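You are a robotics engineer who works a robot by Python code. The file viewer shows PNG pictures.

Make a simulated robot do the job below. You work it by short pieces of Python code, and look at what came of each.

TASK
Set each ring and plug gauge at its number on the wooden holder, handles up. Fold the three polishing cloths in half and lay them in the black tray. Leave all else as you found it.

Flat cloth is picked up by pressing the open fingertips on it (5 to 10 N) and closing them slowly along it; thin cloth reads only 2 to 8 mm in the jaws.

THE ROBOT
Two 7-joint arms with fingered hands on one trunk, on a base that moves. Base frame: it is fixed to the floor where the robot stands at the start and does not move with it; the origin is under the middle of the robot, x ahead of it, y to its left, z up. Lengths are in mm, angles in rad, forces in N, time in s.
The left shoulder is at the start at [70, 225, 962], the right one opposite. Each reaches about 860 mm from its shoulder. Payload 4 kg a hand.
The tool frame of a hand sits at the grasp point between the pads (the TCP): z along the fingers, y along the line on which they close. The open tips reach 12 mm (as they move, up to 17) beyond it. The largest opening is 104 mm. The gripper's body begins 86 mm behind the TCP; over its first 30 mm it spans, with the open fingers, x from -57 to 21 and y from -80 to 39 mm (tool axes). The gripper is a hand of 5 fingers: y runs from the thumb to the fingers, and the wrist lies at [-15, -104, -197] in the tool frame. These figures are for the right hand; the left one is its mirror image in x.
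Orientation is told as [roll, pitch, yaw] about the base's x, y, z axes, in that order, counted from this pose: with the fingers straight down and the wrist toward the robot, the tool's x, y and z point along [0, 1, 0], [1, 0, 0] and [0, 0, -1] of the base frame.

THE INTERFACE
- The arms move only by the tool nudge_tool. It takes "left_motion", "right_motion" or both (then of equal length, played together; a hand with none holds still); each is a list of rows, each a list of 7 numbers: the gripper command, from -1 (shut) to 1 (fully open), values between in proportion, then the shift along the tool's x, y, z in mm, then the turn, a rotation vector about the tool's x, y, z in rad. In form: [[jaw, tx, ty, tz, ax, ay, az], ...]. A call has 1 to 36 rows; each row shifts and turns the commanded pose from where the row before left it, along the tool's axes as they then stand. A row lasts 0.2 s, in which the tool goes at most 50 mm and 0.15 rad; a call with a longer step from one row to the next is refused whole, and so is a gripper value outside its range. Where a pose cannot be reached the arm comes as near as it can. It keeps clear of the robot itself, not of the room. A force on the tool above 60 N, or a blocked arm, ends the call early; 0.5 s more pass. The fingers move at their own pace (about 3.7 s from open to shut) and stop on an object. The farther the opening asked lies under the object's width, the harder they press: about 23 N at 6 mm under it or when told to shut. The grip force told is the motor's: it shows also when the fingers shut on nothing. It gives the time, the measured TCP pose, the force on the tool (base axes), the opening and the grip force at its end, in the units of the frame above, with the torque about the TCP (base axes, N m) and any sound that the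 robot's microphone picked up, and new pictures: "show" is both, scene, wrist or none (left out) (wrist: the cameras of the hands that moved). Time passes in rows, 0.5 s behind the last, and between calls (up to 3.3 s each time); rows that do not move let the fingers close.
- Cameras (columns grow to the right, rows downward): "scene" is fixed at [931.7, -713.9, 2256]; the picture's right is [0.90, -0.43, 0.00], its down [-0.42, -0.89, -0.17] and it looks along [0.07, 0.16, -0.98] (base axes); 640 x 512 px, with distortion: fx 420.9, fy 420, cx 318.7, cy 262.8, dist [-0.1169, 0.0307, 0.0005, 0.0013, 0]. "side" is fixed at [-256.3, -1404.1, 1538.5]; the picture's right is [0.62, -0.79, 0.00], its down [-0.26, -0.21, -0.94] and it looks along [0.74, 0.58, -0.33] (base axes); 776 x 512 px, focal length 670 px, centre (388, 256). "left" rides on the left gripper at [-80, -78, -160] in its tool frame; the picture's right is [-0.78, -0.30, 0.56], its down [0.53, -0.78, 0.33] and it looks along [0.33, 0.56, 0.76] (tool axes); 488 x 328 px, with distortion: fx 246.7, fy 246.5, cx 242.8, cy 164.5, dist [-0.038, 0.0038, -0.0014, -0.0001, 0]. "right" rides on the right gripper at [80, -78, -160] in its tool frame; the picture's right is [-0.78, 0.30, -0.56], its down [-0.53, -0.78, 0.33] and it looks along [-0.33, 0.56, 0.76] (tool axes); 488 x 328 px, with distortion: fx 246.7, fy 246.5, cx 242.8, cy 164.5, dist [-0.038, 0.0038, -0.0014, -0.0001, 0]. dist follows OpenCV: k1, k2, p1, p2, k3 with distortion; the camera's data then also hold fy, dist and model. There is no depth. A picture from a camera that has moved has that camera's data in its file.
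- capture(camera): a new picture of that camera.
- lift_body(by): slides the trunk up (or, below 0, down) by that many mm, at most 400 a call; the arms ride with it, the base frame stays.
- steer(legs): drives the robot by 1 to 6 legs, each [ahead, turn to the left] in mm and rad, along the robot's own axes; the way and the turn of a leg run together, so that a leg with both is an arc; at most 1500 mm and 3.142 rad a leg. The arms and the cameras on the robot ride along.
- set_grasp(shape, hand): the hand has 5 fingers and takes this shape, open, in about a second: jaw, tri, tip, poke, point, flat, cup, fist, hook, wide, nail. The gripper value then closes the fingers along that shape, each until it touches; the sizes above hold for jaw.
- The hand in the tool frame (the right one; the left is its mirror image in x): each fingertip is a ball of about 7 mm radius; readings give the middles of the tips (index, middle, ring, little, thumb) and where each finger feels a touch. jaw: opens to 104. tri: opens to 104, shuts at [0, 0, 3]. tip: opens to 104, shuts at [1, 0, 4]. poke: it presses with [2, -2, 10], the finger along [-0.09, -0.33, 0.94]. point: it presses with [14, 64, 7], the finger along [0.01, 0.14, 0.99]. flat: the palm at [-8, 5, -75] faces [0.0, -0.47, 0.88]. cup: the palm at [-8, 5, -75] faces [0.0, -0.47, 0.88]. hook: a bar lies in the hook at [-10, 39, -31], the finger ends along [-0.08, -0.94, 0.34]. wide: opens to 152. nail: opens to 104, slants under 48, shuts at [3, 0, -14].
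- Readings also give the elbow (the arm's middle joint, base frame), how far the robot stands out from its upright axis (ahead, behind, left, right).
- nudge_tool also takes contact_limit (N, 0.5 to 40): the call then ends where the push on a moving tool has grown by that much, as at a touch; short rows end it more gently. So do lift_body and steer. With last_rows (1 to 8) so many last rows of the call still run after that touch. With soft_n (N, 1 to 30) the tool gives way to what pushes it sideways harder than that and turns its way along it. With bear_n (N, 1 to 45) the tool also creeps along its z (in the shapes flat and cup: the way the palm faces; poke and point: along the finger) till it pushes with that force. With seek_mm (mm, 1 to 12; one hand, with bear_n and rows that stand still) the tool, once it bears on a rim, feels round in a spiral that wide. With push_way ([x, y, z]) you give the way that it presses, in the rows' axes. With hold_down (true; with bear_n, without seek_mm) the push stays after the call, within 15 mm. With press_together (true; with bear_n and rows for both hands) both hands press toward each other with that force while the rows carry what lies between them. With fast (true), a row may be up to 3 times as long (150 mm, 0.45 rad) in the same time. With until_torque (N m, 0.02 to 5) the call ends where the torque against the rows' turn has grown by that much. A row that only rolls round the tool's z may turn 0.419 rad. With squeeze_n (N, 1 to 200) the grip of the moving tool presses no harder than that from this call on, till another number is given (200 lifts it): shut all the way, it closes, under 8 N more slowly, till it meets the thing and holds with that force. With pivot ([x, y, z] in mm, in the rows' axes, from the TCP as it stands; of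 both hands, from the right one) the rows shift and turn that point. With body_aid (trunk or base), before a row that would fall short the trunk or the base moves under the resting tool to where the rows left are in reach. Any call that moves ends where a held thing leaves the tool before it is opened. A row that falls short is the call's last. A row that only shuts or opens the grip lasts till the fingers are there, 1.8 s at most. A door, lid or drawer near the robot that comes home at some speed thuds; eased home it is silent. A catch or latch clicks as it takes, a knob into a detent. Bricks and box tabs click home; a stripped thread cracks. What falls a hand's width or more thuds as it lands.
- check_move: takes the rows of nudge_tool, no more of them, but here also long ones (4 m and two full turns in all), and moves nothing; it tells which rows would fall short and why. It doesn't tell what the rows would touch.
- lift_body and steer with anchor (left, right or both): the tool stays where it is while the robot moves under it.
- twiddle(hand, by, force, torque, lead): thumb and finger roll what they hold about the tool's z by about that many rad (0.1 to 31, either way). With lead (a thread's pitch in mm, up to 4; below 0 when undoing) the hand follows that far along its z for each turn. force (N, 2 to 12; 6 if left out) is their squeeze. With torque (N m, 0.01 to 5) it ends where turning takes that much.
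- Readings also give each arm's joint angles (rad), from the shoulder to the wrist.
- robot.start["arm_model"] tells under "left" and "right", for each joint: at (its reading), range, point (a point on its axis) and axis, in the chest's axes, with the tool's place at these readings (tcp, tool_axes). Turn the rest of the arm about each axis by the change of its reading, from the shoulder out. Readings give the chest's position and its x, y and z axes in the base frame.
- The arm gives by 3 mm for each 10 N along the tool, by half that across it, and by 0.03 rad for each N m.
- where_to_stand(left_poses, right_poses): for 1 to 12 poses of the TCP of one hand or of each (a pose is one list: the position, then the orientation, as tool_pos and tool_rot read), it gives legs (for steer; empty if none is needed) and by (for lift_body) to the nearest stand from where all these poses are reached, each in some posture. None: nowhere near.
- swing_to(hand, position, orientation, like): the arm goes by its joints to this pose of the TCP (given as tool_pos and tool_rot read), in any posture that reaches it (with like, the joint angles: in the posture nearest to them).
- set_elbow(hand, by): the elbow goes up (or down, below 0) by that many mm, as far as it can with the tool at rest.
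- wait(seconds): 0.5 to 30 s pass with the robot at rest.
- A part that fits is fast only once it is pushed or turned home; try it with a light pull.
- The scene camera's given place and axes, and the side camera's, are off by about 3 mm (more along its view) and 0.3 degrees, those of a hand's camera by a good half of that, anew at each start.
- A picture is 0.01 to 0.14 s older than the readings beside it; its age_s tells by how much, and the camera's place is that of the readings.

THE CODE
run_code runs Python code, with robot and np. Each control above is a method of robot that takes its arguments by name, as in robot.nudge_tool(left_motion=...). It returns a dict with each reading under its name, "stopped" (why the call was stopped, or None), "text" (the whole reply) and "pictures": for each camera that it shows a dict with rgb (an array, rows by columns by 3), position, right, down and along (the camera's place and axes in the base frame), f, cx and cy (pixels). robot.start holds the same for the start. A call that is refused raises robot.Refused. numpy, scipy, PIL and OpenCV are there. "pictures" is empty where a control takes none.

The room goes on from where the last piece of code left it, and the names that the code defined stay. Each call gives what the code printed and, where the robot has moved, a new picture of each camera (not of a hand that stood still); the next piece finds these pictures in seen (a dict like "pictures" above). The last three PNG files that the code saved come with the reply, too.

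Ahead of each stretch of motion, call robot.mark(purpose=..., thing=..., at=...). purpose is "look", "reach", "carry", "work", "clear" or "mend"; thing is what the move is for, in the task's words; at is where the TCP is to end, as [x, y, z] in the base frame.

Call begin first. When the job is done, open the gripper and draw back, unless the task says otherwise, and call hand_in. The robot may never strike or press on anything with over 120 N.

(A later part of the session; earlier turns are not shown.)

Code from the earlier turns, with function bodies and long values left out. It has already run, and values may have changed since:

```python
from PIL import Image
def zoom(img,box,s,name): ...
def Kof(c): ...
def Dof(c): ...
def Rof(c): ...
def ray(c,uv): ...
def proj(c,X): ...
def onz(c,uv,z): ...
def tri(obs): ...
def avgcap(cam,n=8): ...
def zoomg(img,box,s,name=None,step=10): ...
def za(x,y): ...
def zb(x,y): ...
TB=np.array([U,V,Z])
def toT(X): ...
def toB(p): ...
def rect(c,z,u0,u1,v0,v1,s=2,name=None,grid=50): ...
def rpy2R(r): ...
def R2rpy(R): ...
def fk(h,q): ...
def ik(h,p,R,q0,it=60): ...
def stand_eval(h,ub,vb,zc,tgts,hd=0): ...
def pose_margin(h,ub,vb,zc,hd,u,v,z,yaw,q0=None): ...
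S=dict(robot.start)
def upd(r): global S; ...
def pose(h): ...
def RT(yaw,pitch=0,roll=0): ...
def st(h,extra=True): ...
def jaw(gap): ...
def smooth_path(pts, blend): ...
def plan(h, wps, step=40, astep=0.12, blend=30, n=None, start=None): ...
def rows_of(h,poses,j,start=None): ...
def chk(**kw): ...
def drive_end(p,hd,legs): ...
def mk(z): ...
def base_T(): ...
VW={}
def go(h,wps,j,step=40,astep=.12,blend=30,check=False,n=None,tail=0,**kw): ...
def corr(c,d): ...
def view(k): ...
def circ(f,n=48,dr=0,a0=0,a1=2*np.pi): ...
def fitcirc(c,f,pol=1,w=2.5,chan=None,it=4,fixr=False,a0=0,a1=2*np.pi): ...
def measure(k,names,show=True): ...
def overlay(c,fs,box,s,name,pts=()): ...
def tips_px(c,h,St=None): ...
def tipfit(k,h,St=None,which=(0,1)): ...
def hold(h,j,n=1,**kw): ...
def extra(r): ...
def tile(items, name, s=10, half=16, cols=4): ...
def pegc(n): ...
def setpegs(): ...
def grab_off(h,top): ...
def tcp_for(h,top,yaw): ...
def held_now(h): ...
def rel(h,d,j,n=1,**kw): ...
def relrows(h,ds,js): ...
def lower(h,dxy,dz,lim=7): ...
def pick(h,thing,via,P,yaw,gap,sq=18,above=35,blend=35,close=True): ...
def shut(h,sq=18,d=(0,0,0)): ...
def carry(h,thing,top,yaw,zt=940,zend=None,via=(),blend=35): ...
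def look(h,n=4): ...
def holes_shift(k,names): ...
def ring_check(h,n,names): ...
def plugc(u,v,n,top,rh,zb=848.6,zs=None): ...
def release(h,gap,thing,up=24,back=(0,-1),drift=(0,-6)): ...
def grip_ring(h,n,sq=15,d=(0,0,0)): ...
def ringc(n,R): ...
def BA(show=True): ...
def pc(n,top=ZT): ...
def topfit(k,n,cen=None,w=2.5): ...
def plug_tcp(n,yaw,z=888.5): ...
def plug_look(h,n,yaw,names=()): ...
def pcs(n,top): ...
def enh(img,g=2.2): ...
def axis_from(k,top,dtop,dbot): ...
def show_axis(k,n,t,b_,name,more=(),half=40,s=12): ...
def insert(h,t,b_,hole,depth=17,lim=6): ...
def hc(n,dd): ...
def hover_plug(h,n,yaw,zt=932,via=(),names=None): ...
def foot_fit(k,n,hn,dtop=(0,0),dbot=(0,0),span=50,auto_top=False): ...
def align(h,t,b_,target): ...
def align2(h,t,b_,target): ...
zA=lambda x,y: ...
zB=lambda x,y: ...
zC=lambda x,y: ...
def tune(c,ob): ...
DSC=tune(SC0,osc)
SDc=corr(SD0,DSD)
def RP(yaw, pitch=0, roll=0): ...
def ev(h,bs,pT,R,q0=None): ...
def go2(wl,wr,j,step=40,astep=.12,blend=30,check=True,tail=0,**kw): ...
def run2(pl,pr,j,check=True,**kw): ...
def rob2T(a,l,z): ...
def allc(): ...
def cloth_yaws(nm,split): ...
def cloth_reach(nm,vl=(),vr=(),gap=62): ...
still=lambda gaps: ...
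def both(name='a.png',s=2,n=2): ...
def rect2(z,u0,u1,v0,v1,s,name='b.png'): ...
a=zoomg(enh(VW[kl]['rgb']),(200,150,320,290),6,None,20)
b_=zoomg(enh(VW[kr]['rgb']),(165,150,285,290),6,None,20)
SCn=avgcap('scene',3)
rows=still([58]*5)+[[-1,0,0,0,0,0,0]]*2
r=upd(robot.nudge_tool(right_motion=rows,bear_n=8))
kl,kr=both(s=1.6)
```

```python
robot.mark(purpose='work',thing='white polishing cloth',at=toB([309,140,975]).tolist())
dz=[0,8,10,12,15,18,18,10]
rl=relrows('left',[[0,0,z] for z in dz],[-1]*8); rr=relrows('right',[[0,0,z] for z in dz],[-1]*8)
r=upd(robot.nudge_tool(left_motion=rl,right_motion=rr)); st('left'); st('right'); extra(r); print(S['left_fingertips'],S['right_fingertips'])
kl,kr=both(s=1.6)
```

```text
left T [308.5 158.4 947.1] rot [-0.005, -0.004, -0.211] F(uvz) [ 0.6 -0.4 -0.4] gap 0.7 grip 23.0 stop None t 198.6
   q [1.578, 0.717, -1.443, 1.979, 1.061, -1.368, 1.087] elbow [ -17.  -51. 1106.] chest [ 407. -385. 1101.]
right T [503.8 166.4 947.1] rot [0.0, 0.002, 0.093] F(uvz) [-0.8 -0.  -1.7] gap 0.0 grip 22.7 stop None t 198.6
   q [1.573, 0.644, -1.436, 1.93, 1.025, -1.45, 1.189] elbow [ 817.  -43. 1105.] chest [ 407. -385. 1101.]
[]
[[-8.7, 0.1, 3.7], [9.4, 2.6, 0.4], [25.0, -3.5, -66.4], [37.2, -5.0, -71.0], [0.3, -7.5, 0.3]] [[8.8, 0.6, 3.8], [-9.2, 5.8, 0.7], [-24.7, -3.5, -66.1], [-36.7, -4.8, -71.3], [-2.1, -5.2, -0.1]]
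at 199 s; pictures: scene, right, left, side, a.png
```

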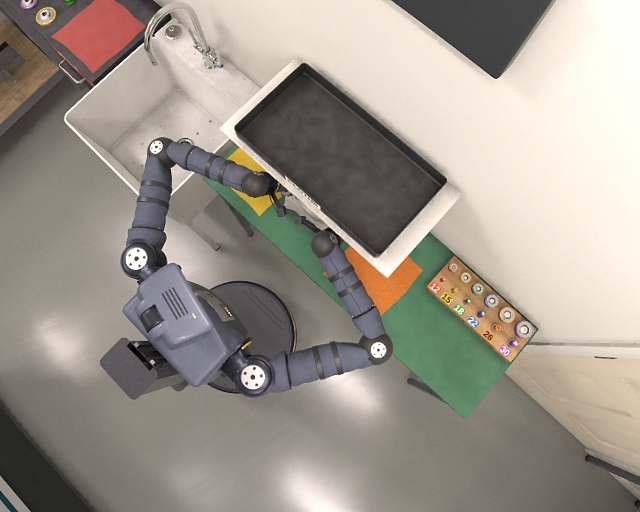

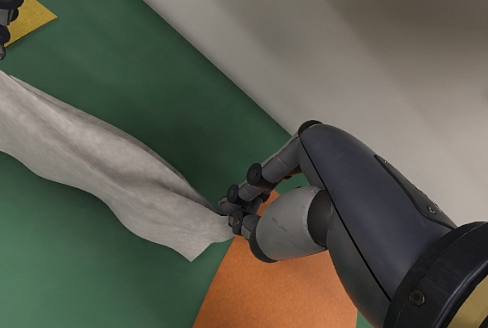

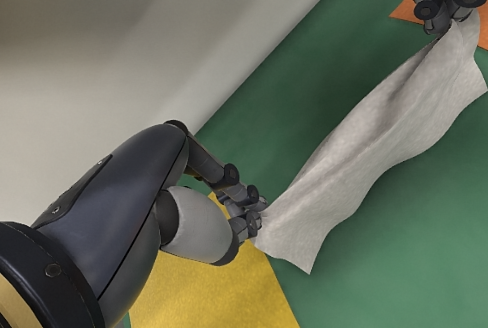

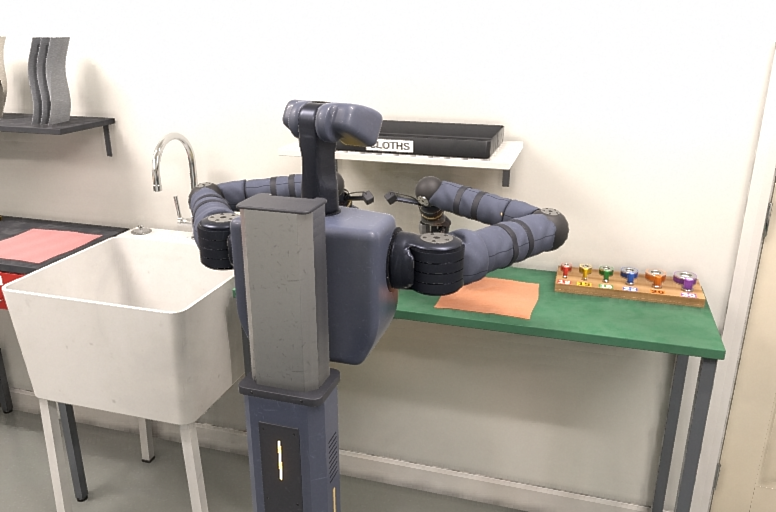

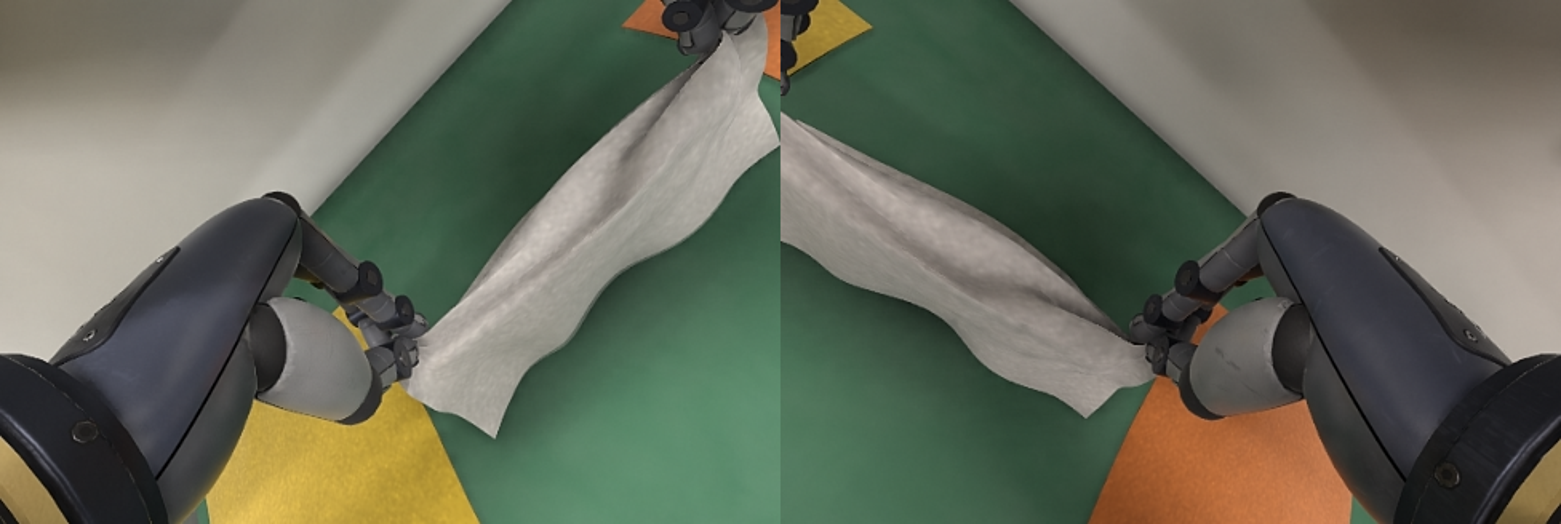

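```python
def pair(uc,v,z,pitch=0,sep=197.5):
    return ((uc-sep/2,v,z),RP(-.15,pitch)),((uc+sep/2,v,z),RP(.15,pitch))
def gop(wps,step=28,astep=.1,blend=30,j=-1,sep=197.5,**kw):
    ww=[pair(*w,sep=sep) for w in wps]
    return go2([w[0] for w in ww],[w[1] for w in ww],j,step,astep,blend,**kw)
robot.mark(purpose='carry',thing='white polishing cloth',at=toB([200,245,1245]).tolist())
gop([(406,130,972,0),(406,22,985,0)])
print(S['trunk travel left (down, up)'])
kl,kr=both(s=1.6)
```

```text
left T [307.5  21.3 985.2] rot [0.0, 0.002, -0.146] F(uvz) [ 0.8 -0.1 -1.8] gap 0.7 grip 23.0 stop None t 200.5
   q [1.695, 0.763, -1.353, 2.414, 1.213, -1.658, 1.468] elbow [ -30.  -62. 1136.] chest [ 407. -386. 1101.]
right T [504.9  21.2 984.9] rot [0.002, -0.007, 0.147] F(uvz) [-2.5 -0.3 -1.7] gap 0.0 grip 22.7 stop None t 200.5
   q [1.672, 0.737, -1.337, 2.407, 1.192, -1.667, 1.464] elbow [ 842.  -63. 1132.] chest [ 407. -386. 1101.]
[]
[-596.0, 344.0]
at 201 s; pictures: scene, right, left, side, a.png
```

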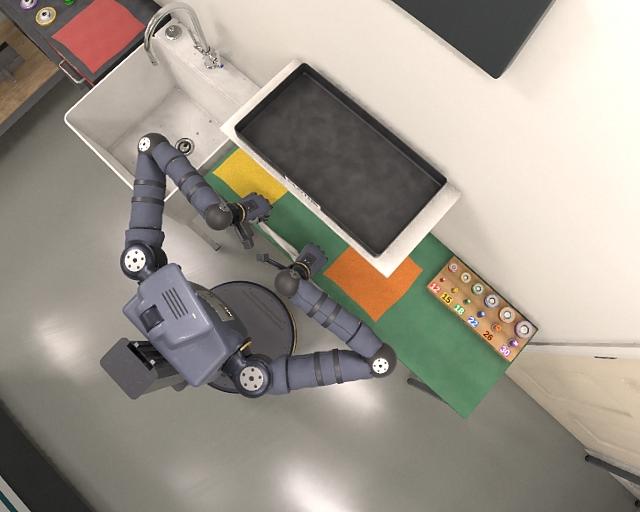

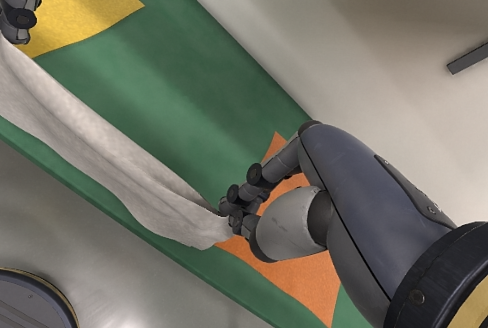

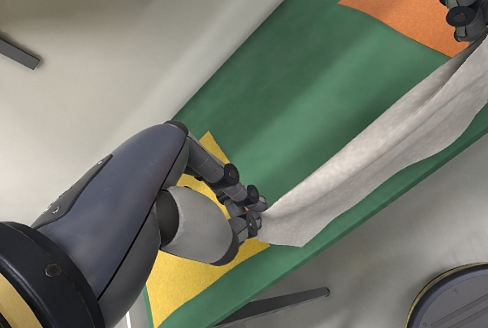

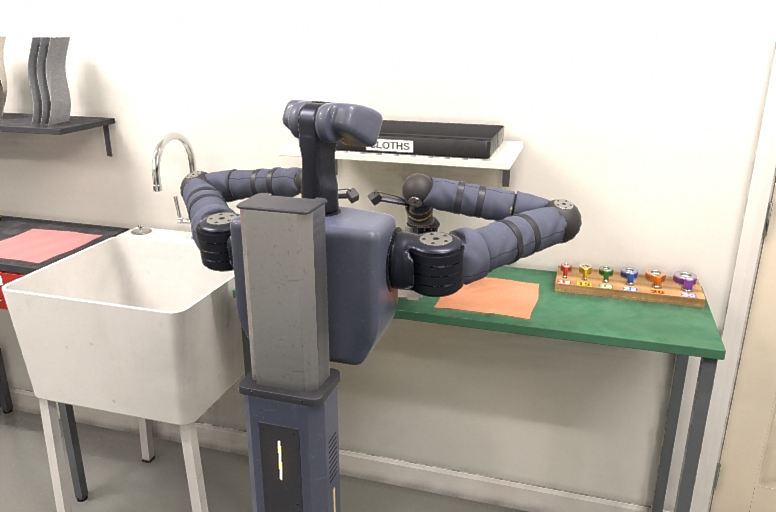

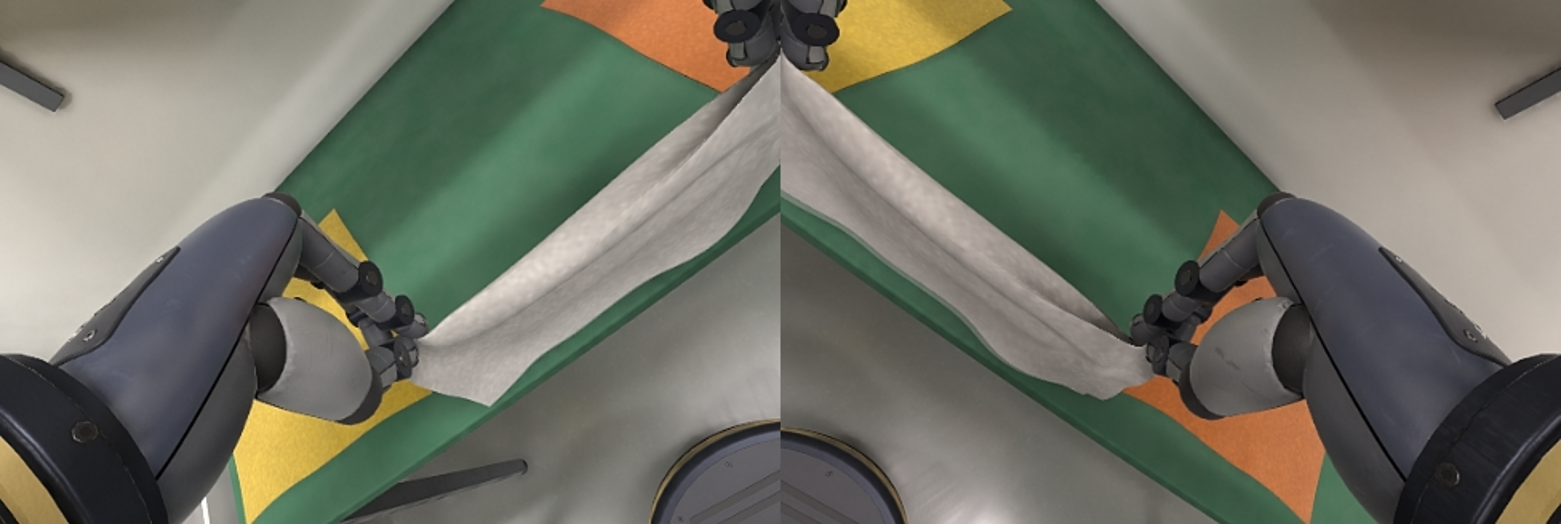

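```python
r=upd(robot.lift_body(by=338)); st('left'); st('right'); extra(r)
kl,kr=both(s=1.6)
SDn=avgcap('side',3); zoomg(SDn['rgb'],(250,40,560,230),4,'b.png',20)
```

```text
left T [ 307.5   22.6 1322.6] rot [0.0, 0.005, -0.148] F(uvz) [ 1.2 -0.6 -1.3] gap 0.7 grip 23.0 stop None t 206.9
   q [1.709, 0.763, -1.36, 2.407, 1.225, -1.653, 1.464] elbow [ -29.  -63. 1475.] chest [ 407. -385. 1436.]
right T [ 504.4   21.8 1322.2] rot [0.002, -0.003, 0.147] F(uvz) [-0.5  0.3 -2.7] gap 0.0 grip 22.9 stop None t 206.9
   q [1.682, 0.735, -1.337, 2.402, 1.204, -1.667, 1.463] elbow [ 842.  -63. 1469.] chest [ 407. -385. 1436.]
[]
at 207 s; pictures: scene, right, left, side, a.png, b.png
```

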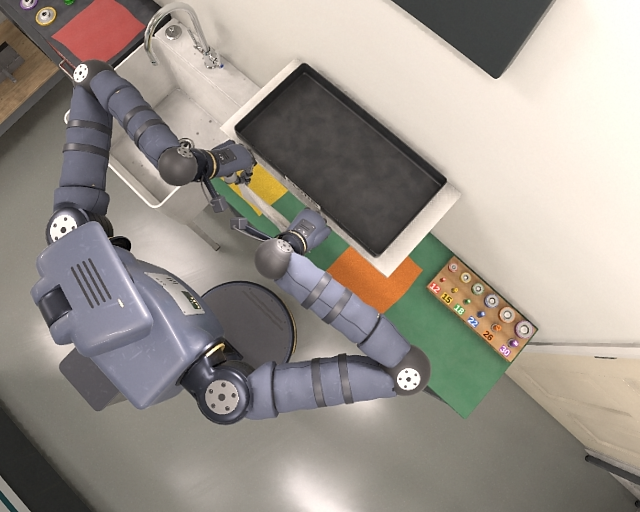

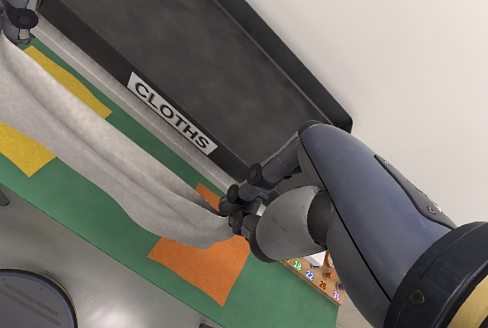

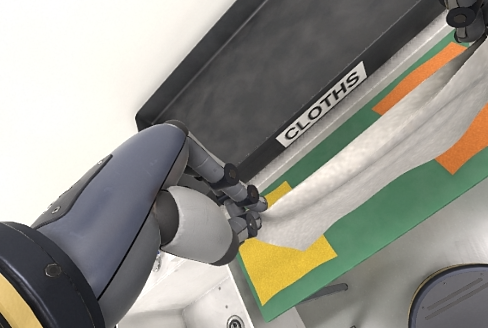

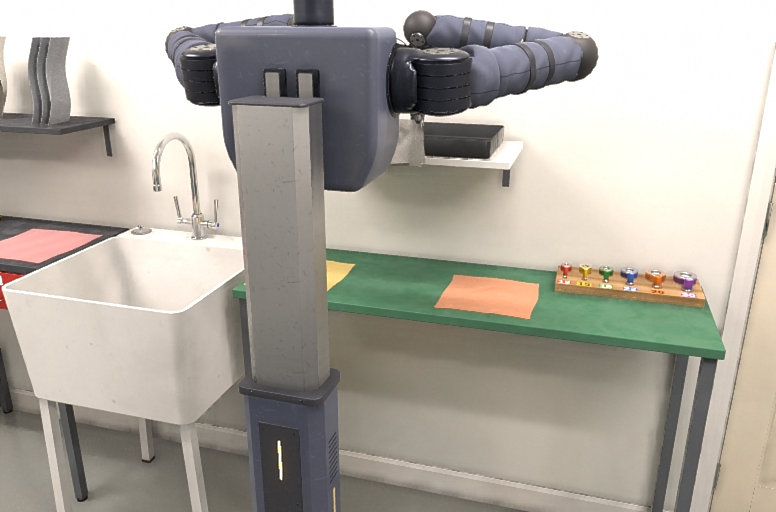

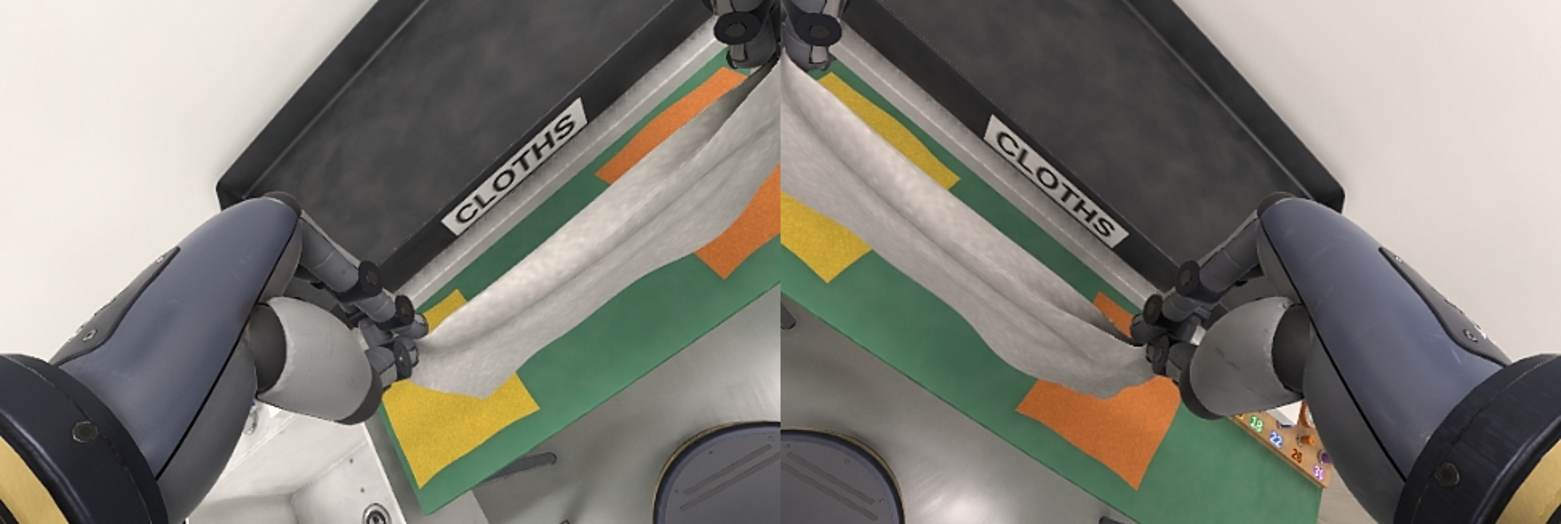

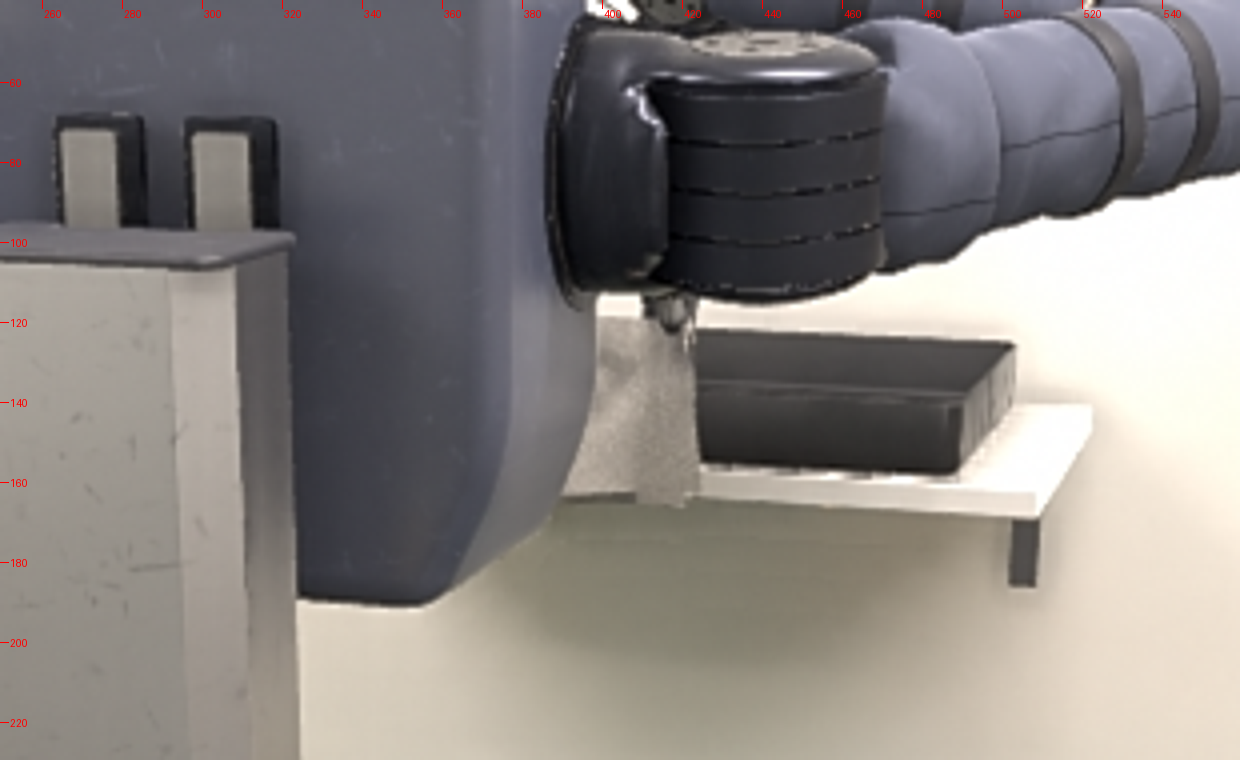

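```python
for uv in[(415,165.5),(400,162)]:
    dd=ray(SDc,uv)@TB.T; o=toT(SDc['position']); print(o+dd*(20-o[1])/dd[1])
robot.mark(purpose='carry',thing='white polishing cloth',at=toB([429,255,1245]).tolist())
gop([(415,35,1388,0),(526,250,1388,.4),(526,342,1378,.45),(526,346,1345,.45)],step=30,tail=2)
kl,kr=both(s=1.6)
SDn=avgcap('side',3); zoomg(SDn['rgb'],(380,60,560,200),6,'b.png',20)
SCn=avgcap('scene',3); rect(corr(SCn,DSC),1222,120,720,60,430,2,'c.png')
```

```text
[ 503.15   20.   1211.97]
[ 466.59   20.   1218.06]
left T [ 427.5  344.9 1347. ] rot [0.073, -0.443, -0.169] F(uvz) [ 3.4 -0.1 -0.2] gap 0.4 grip 23.3 stop None t 210.8
   q [1.644, 0.23, -1.55, 1.323, 0.639, -1.1, 1.157] elbow [ 130.   12. 1463.] chest [ 407. -386. 1438.]
right T [ 624.8  345.4 1345.2] rot [-0.073, -0.445, 0.17] F(uvz) [-2.5 -0.9 -1.7] gap 0.0 grip 23.3 stop None t 210.8
   q [1.529, 0.77, -1.386, 1.534, 0.777, -0.89, 0.799] elbow [ 850.  -69. 1432.] chest [ 407. -386. 1438.]
['left_mean force: [0.23, -2.76, -0.23]', 'right_mean force: [-1.57, 2.23, -1.91]']
at 212 s; pictures: scene, right, left, side, a.png, b.png, c.png
```

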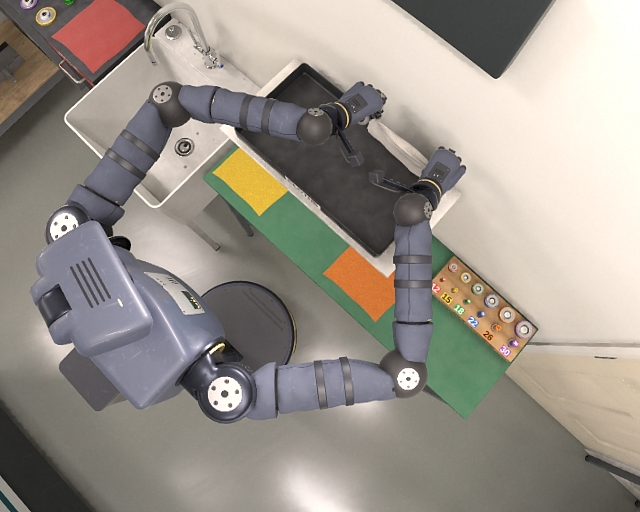

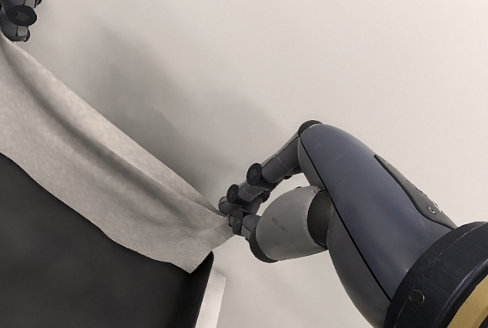

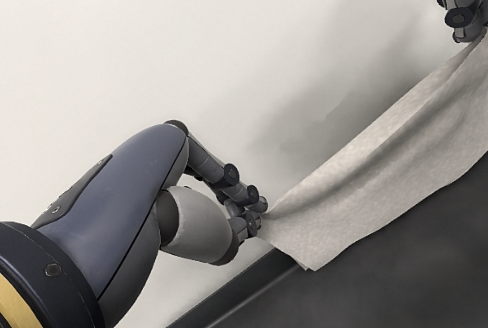

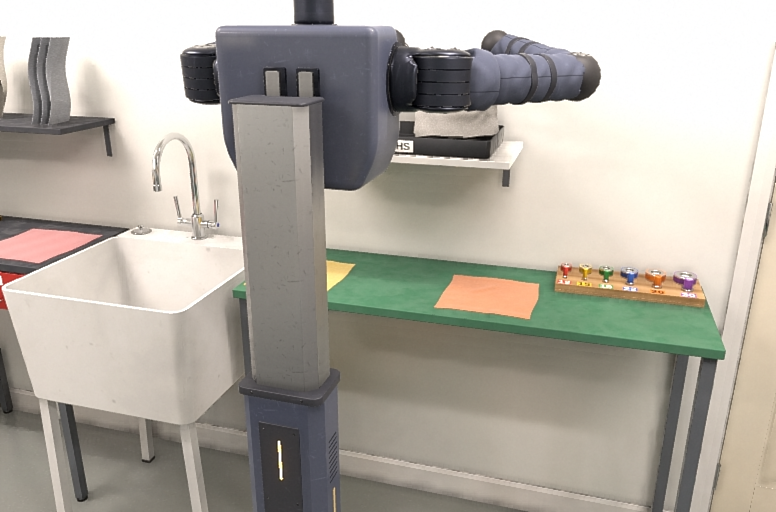

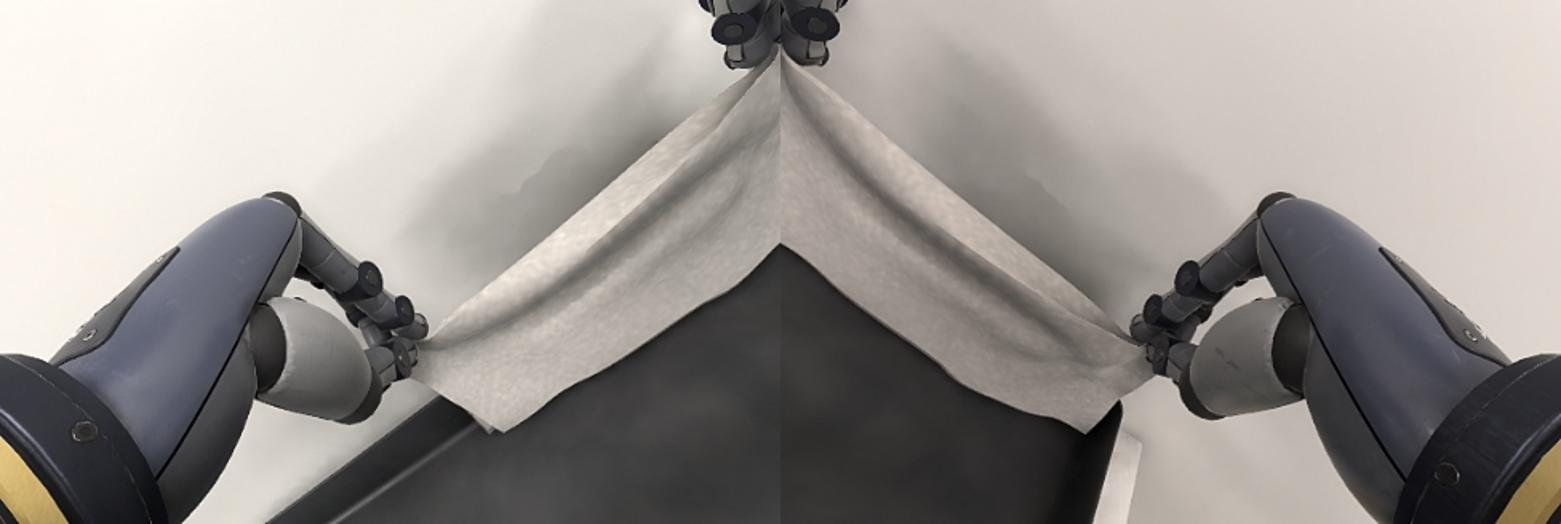

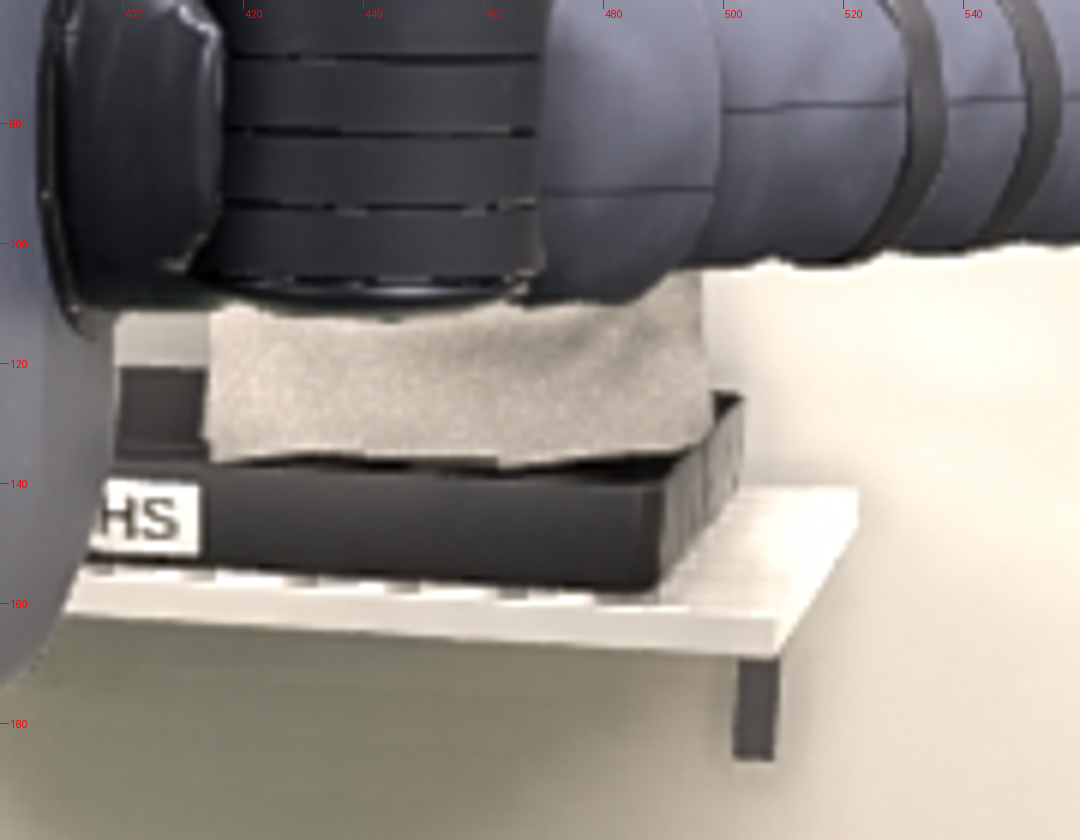

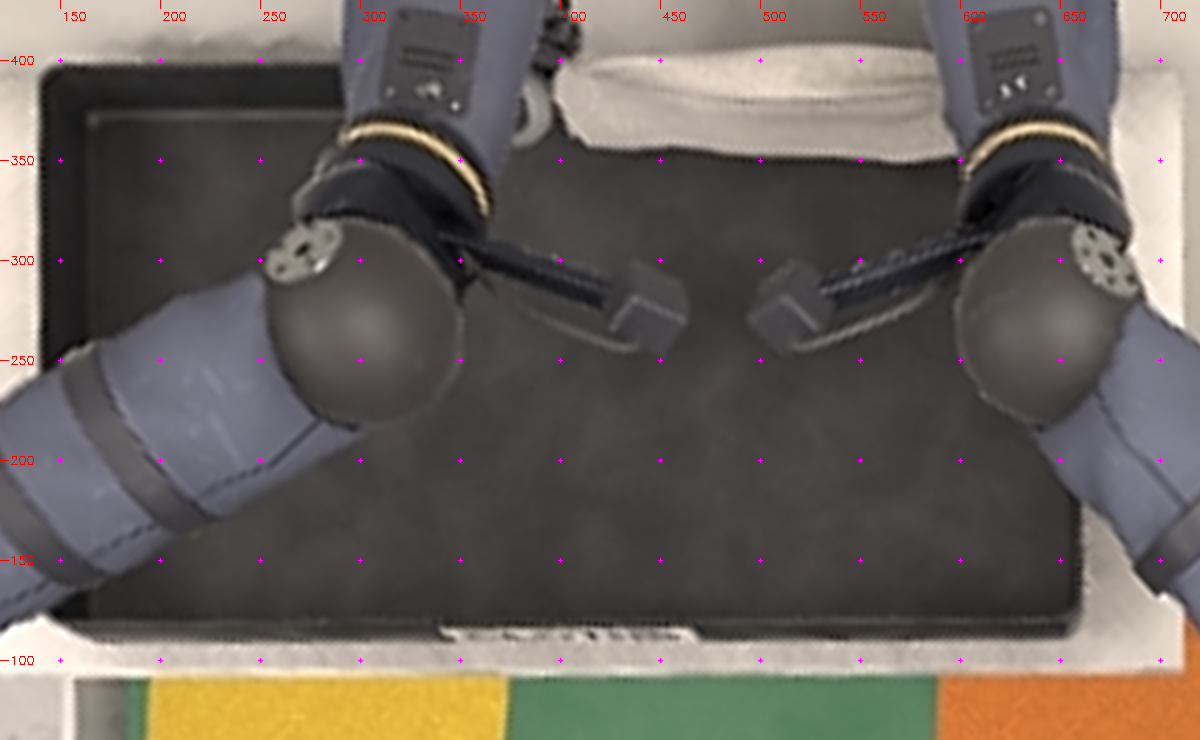

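```python
print(st('left')); print(st('right'))
print(S.keys())
```

```text
left T [ 427.5  344.9 1347. ] rot [0.073, -0.443, -0.169] F(uvz) [ 3.4 -0.1 -0.2] gap 0.4 grip 23.3 stop None t 210.8
   q [1.644, 0.23, -1.55, 1.323, 0.639, -1.1, 1.157] elbow [ 130.   12. 1463.] chest [ 407. -386. 1438.]
None
right T [ 624.8  345.4 1345.2] rot [-0.073, -0.445, 0.17] F(uvz) [-2.5 -0.9 -1.7] gap 0.0 grip 23.3 stop None t 210.8
   q [1.529, 0.77, -1.386, 1.534, 0.777, -0.89, 0.799] elbow [ 850.  -69. 1432.] chest [ 407. -386. 1438.]
None
dict_keys(['stopped', 'text', 'time', 'left_tool_pos', 'left_tool_rot', 'left_ft_force', 'left_wrist_torque', 'left_finger_gap', 'left_grip_force', 'left_shape', 'left_fingertips', 'left_joint angles', 'left_elbow', 'right_tool_pos', 'right_tool_rot', 'right_ft_force', 'right_wrist_torque', 'right_finger_gap', 'right_grip_force', 'right_shape', 'right_fingertips', 'right_joint angles', 'right_elbow', 'trunk travel left (down, up)', 'robot x, y, heading', 'stands out', 'chest position', 'chest axes', 'pictures', 'arm_model', "left joints allow a turn about the tool's z of", 'cut short', "right joints allow a turn about the tool's z of", 'left_mean force', 'right_mean force', 'right_touch', 'left_touch', 'stopped in row 5 (left hand)', 'stopped in row 1 (left hand)', 'taken'])
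at 212 s; pictures: none, as the robot has not moved
```

```python
kl,kr=both(s=1.6)
Image.fromarray(avgcap('side',3)['rgb']).resize((1552,1024),Image.BICUBIC).save('b.png')
rect(corr(avgcap('scene',3),DSC),1222,120,720,60,430,2,'c.png')
print(S['left_fingertips'],S['right_fingertips'])
```

```text
[[-8.6, -0.1, 2.7], [9.4, 2.6, 0.4], [25.0, -3.5, -66.4], [37.2, -5.0, -71.0], [0.3, -7.5, 0.3]] [[9.1, -1.1, 3.2], [-9.2, 5.8, 0.7], [-24.7, -3.5, -66.1], [-36.7, -4.8, -71.3], [-1.1, -3.6, 0.1]]
at 212 s; pictures: a.png, b.png, c.png
```

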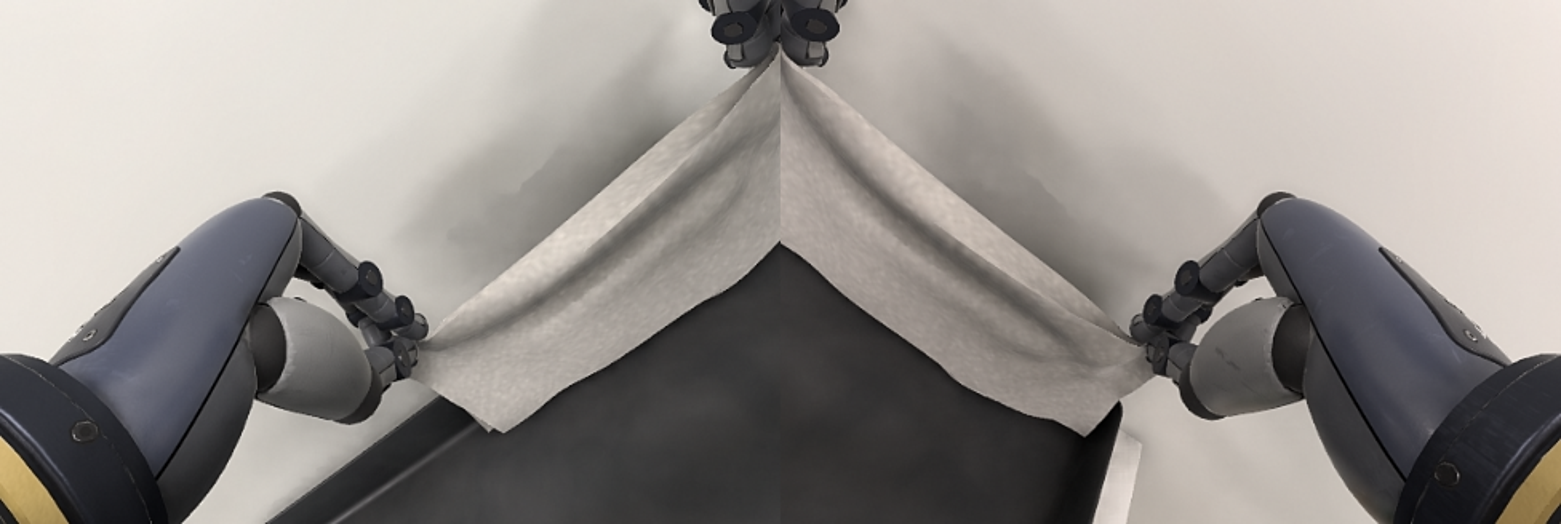

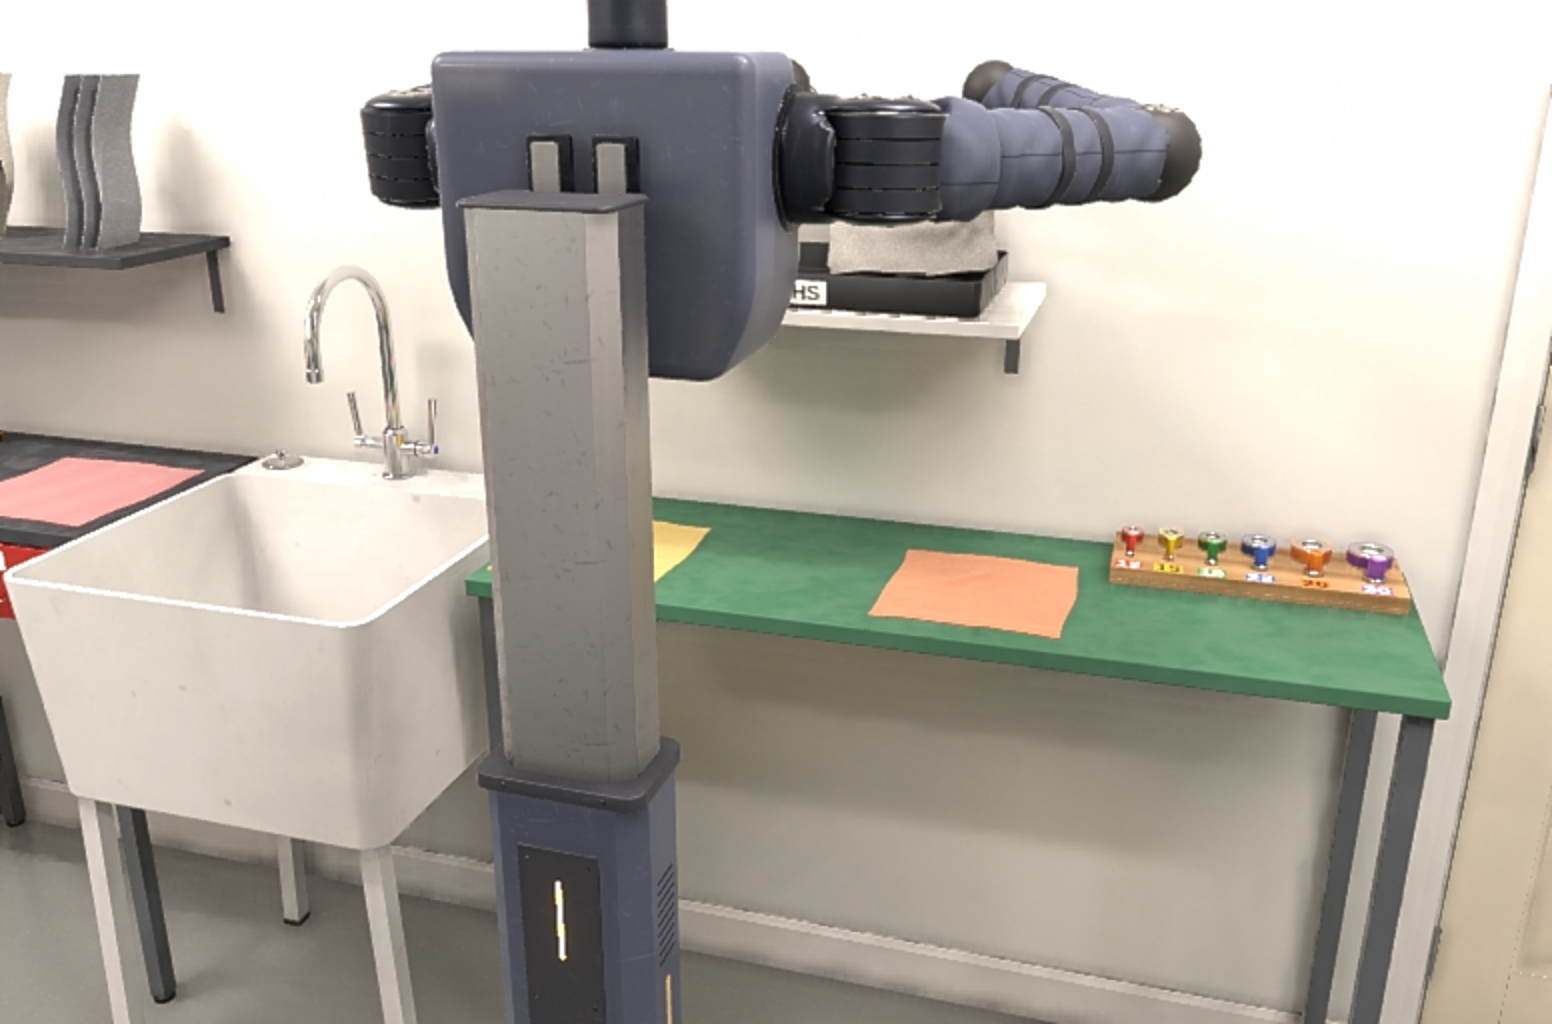

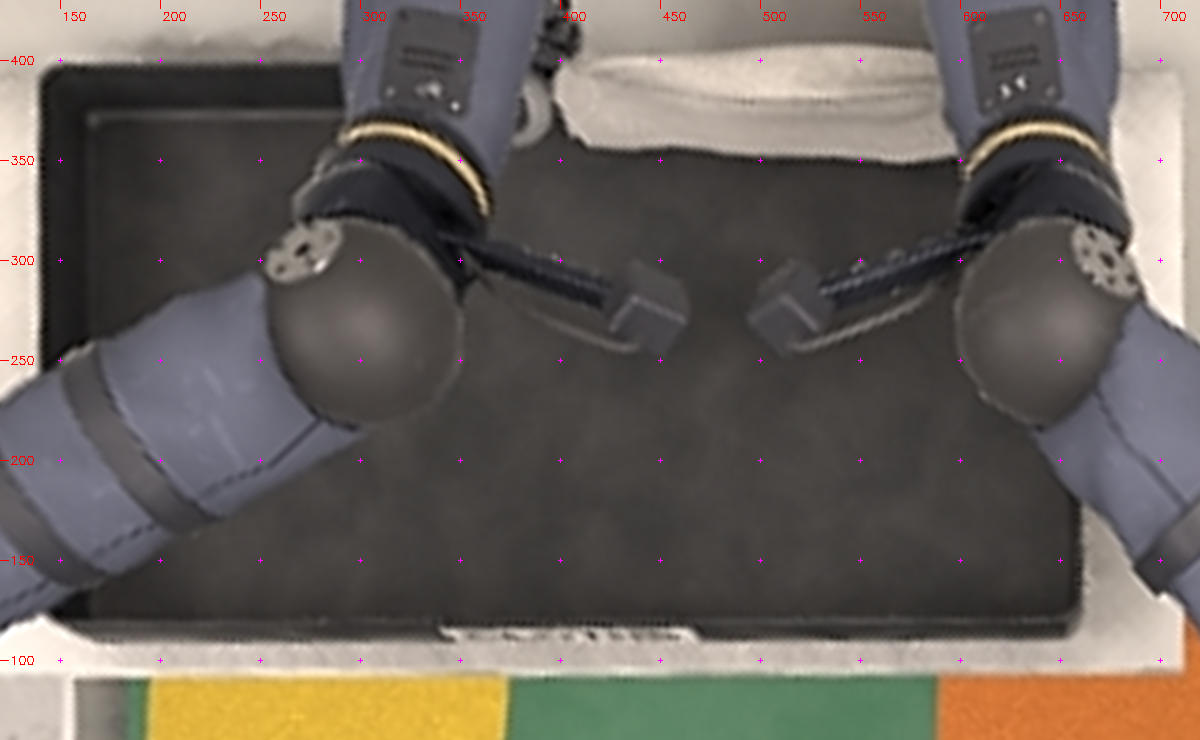

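```python
robot.mark(purpose='carry',thing='white polishing cloth',at=toB([427,253,1246]).tolist())
r=gop([(526,346,1336,.45),(526,333,1320,.45),(526,298,1280,.45),(526,255,1246,.45)],step=14,blend=15,tail=1)
kl,kr=both(s=1.6)
rect(corr(avgcap('scene',3),DSC),1222,120,720,60,430,2,'c.png')
rect2(1224,370,690,200,400,2.4)
```

```text
left T [ 427.4  255.5 1245. ] rot [0.071, -0.445, -0.169] F(uvz) [2.3 0.3 1.1] gap 0.4 grip 22.7 stop None t 214.6
   q [1.482, 0.333, -1.637, 1.71, 0.377, -1.281, 1.44] elbow [  97.    4. 1406.] chest [ 407. -385. 1436.]
right T [ 624.4  255.9 1246.2] rot [-0.072, -0.447, 0.168] F(uvz) [-2.7  1.8 -0.9] gap 0.0 grip 23.2 stop None t 214.6
   q [1.276, 0.958, -1.377, 1.918, 0.442, -0.934, 1.091] elbow [ 893. -121. 1380.] chest [ 407. -385. 1436.]
[]
at 215 s; pictures: scene, right, left, side, a.png, c.png, b.png
```

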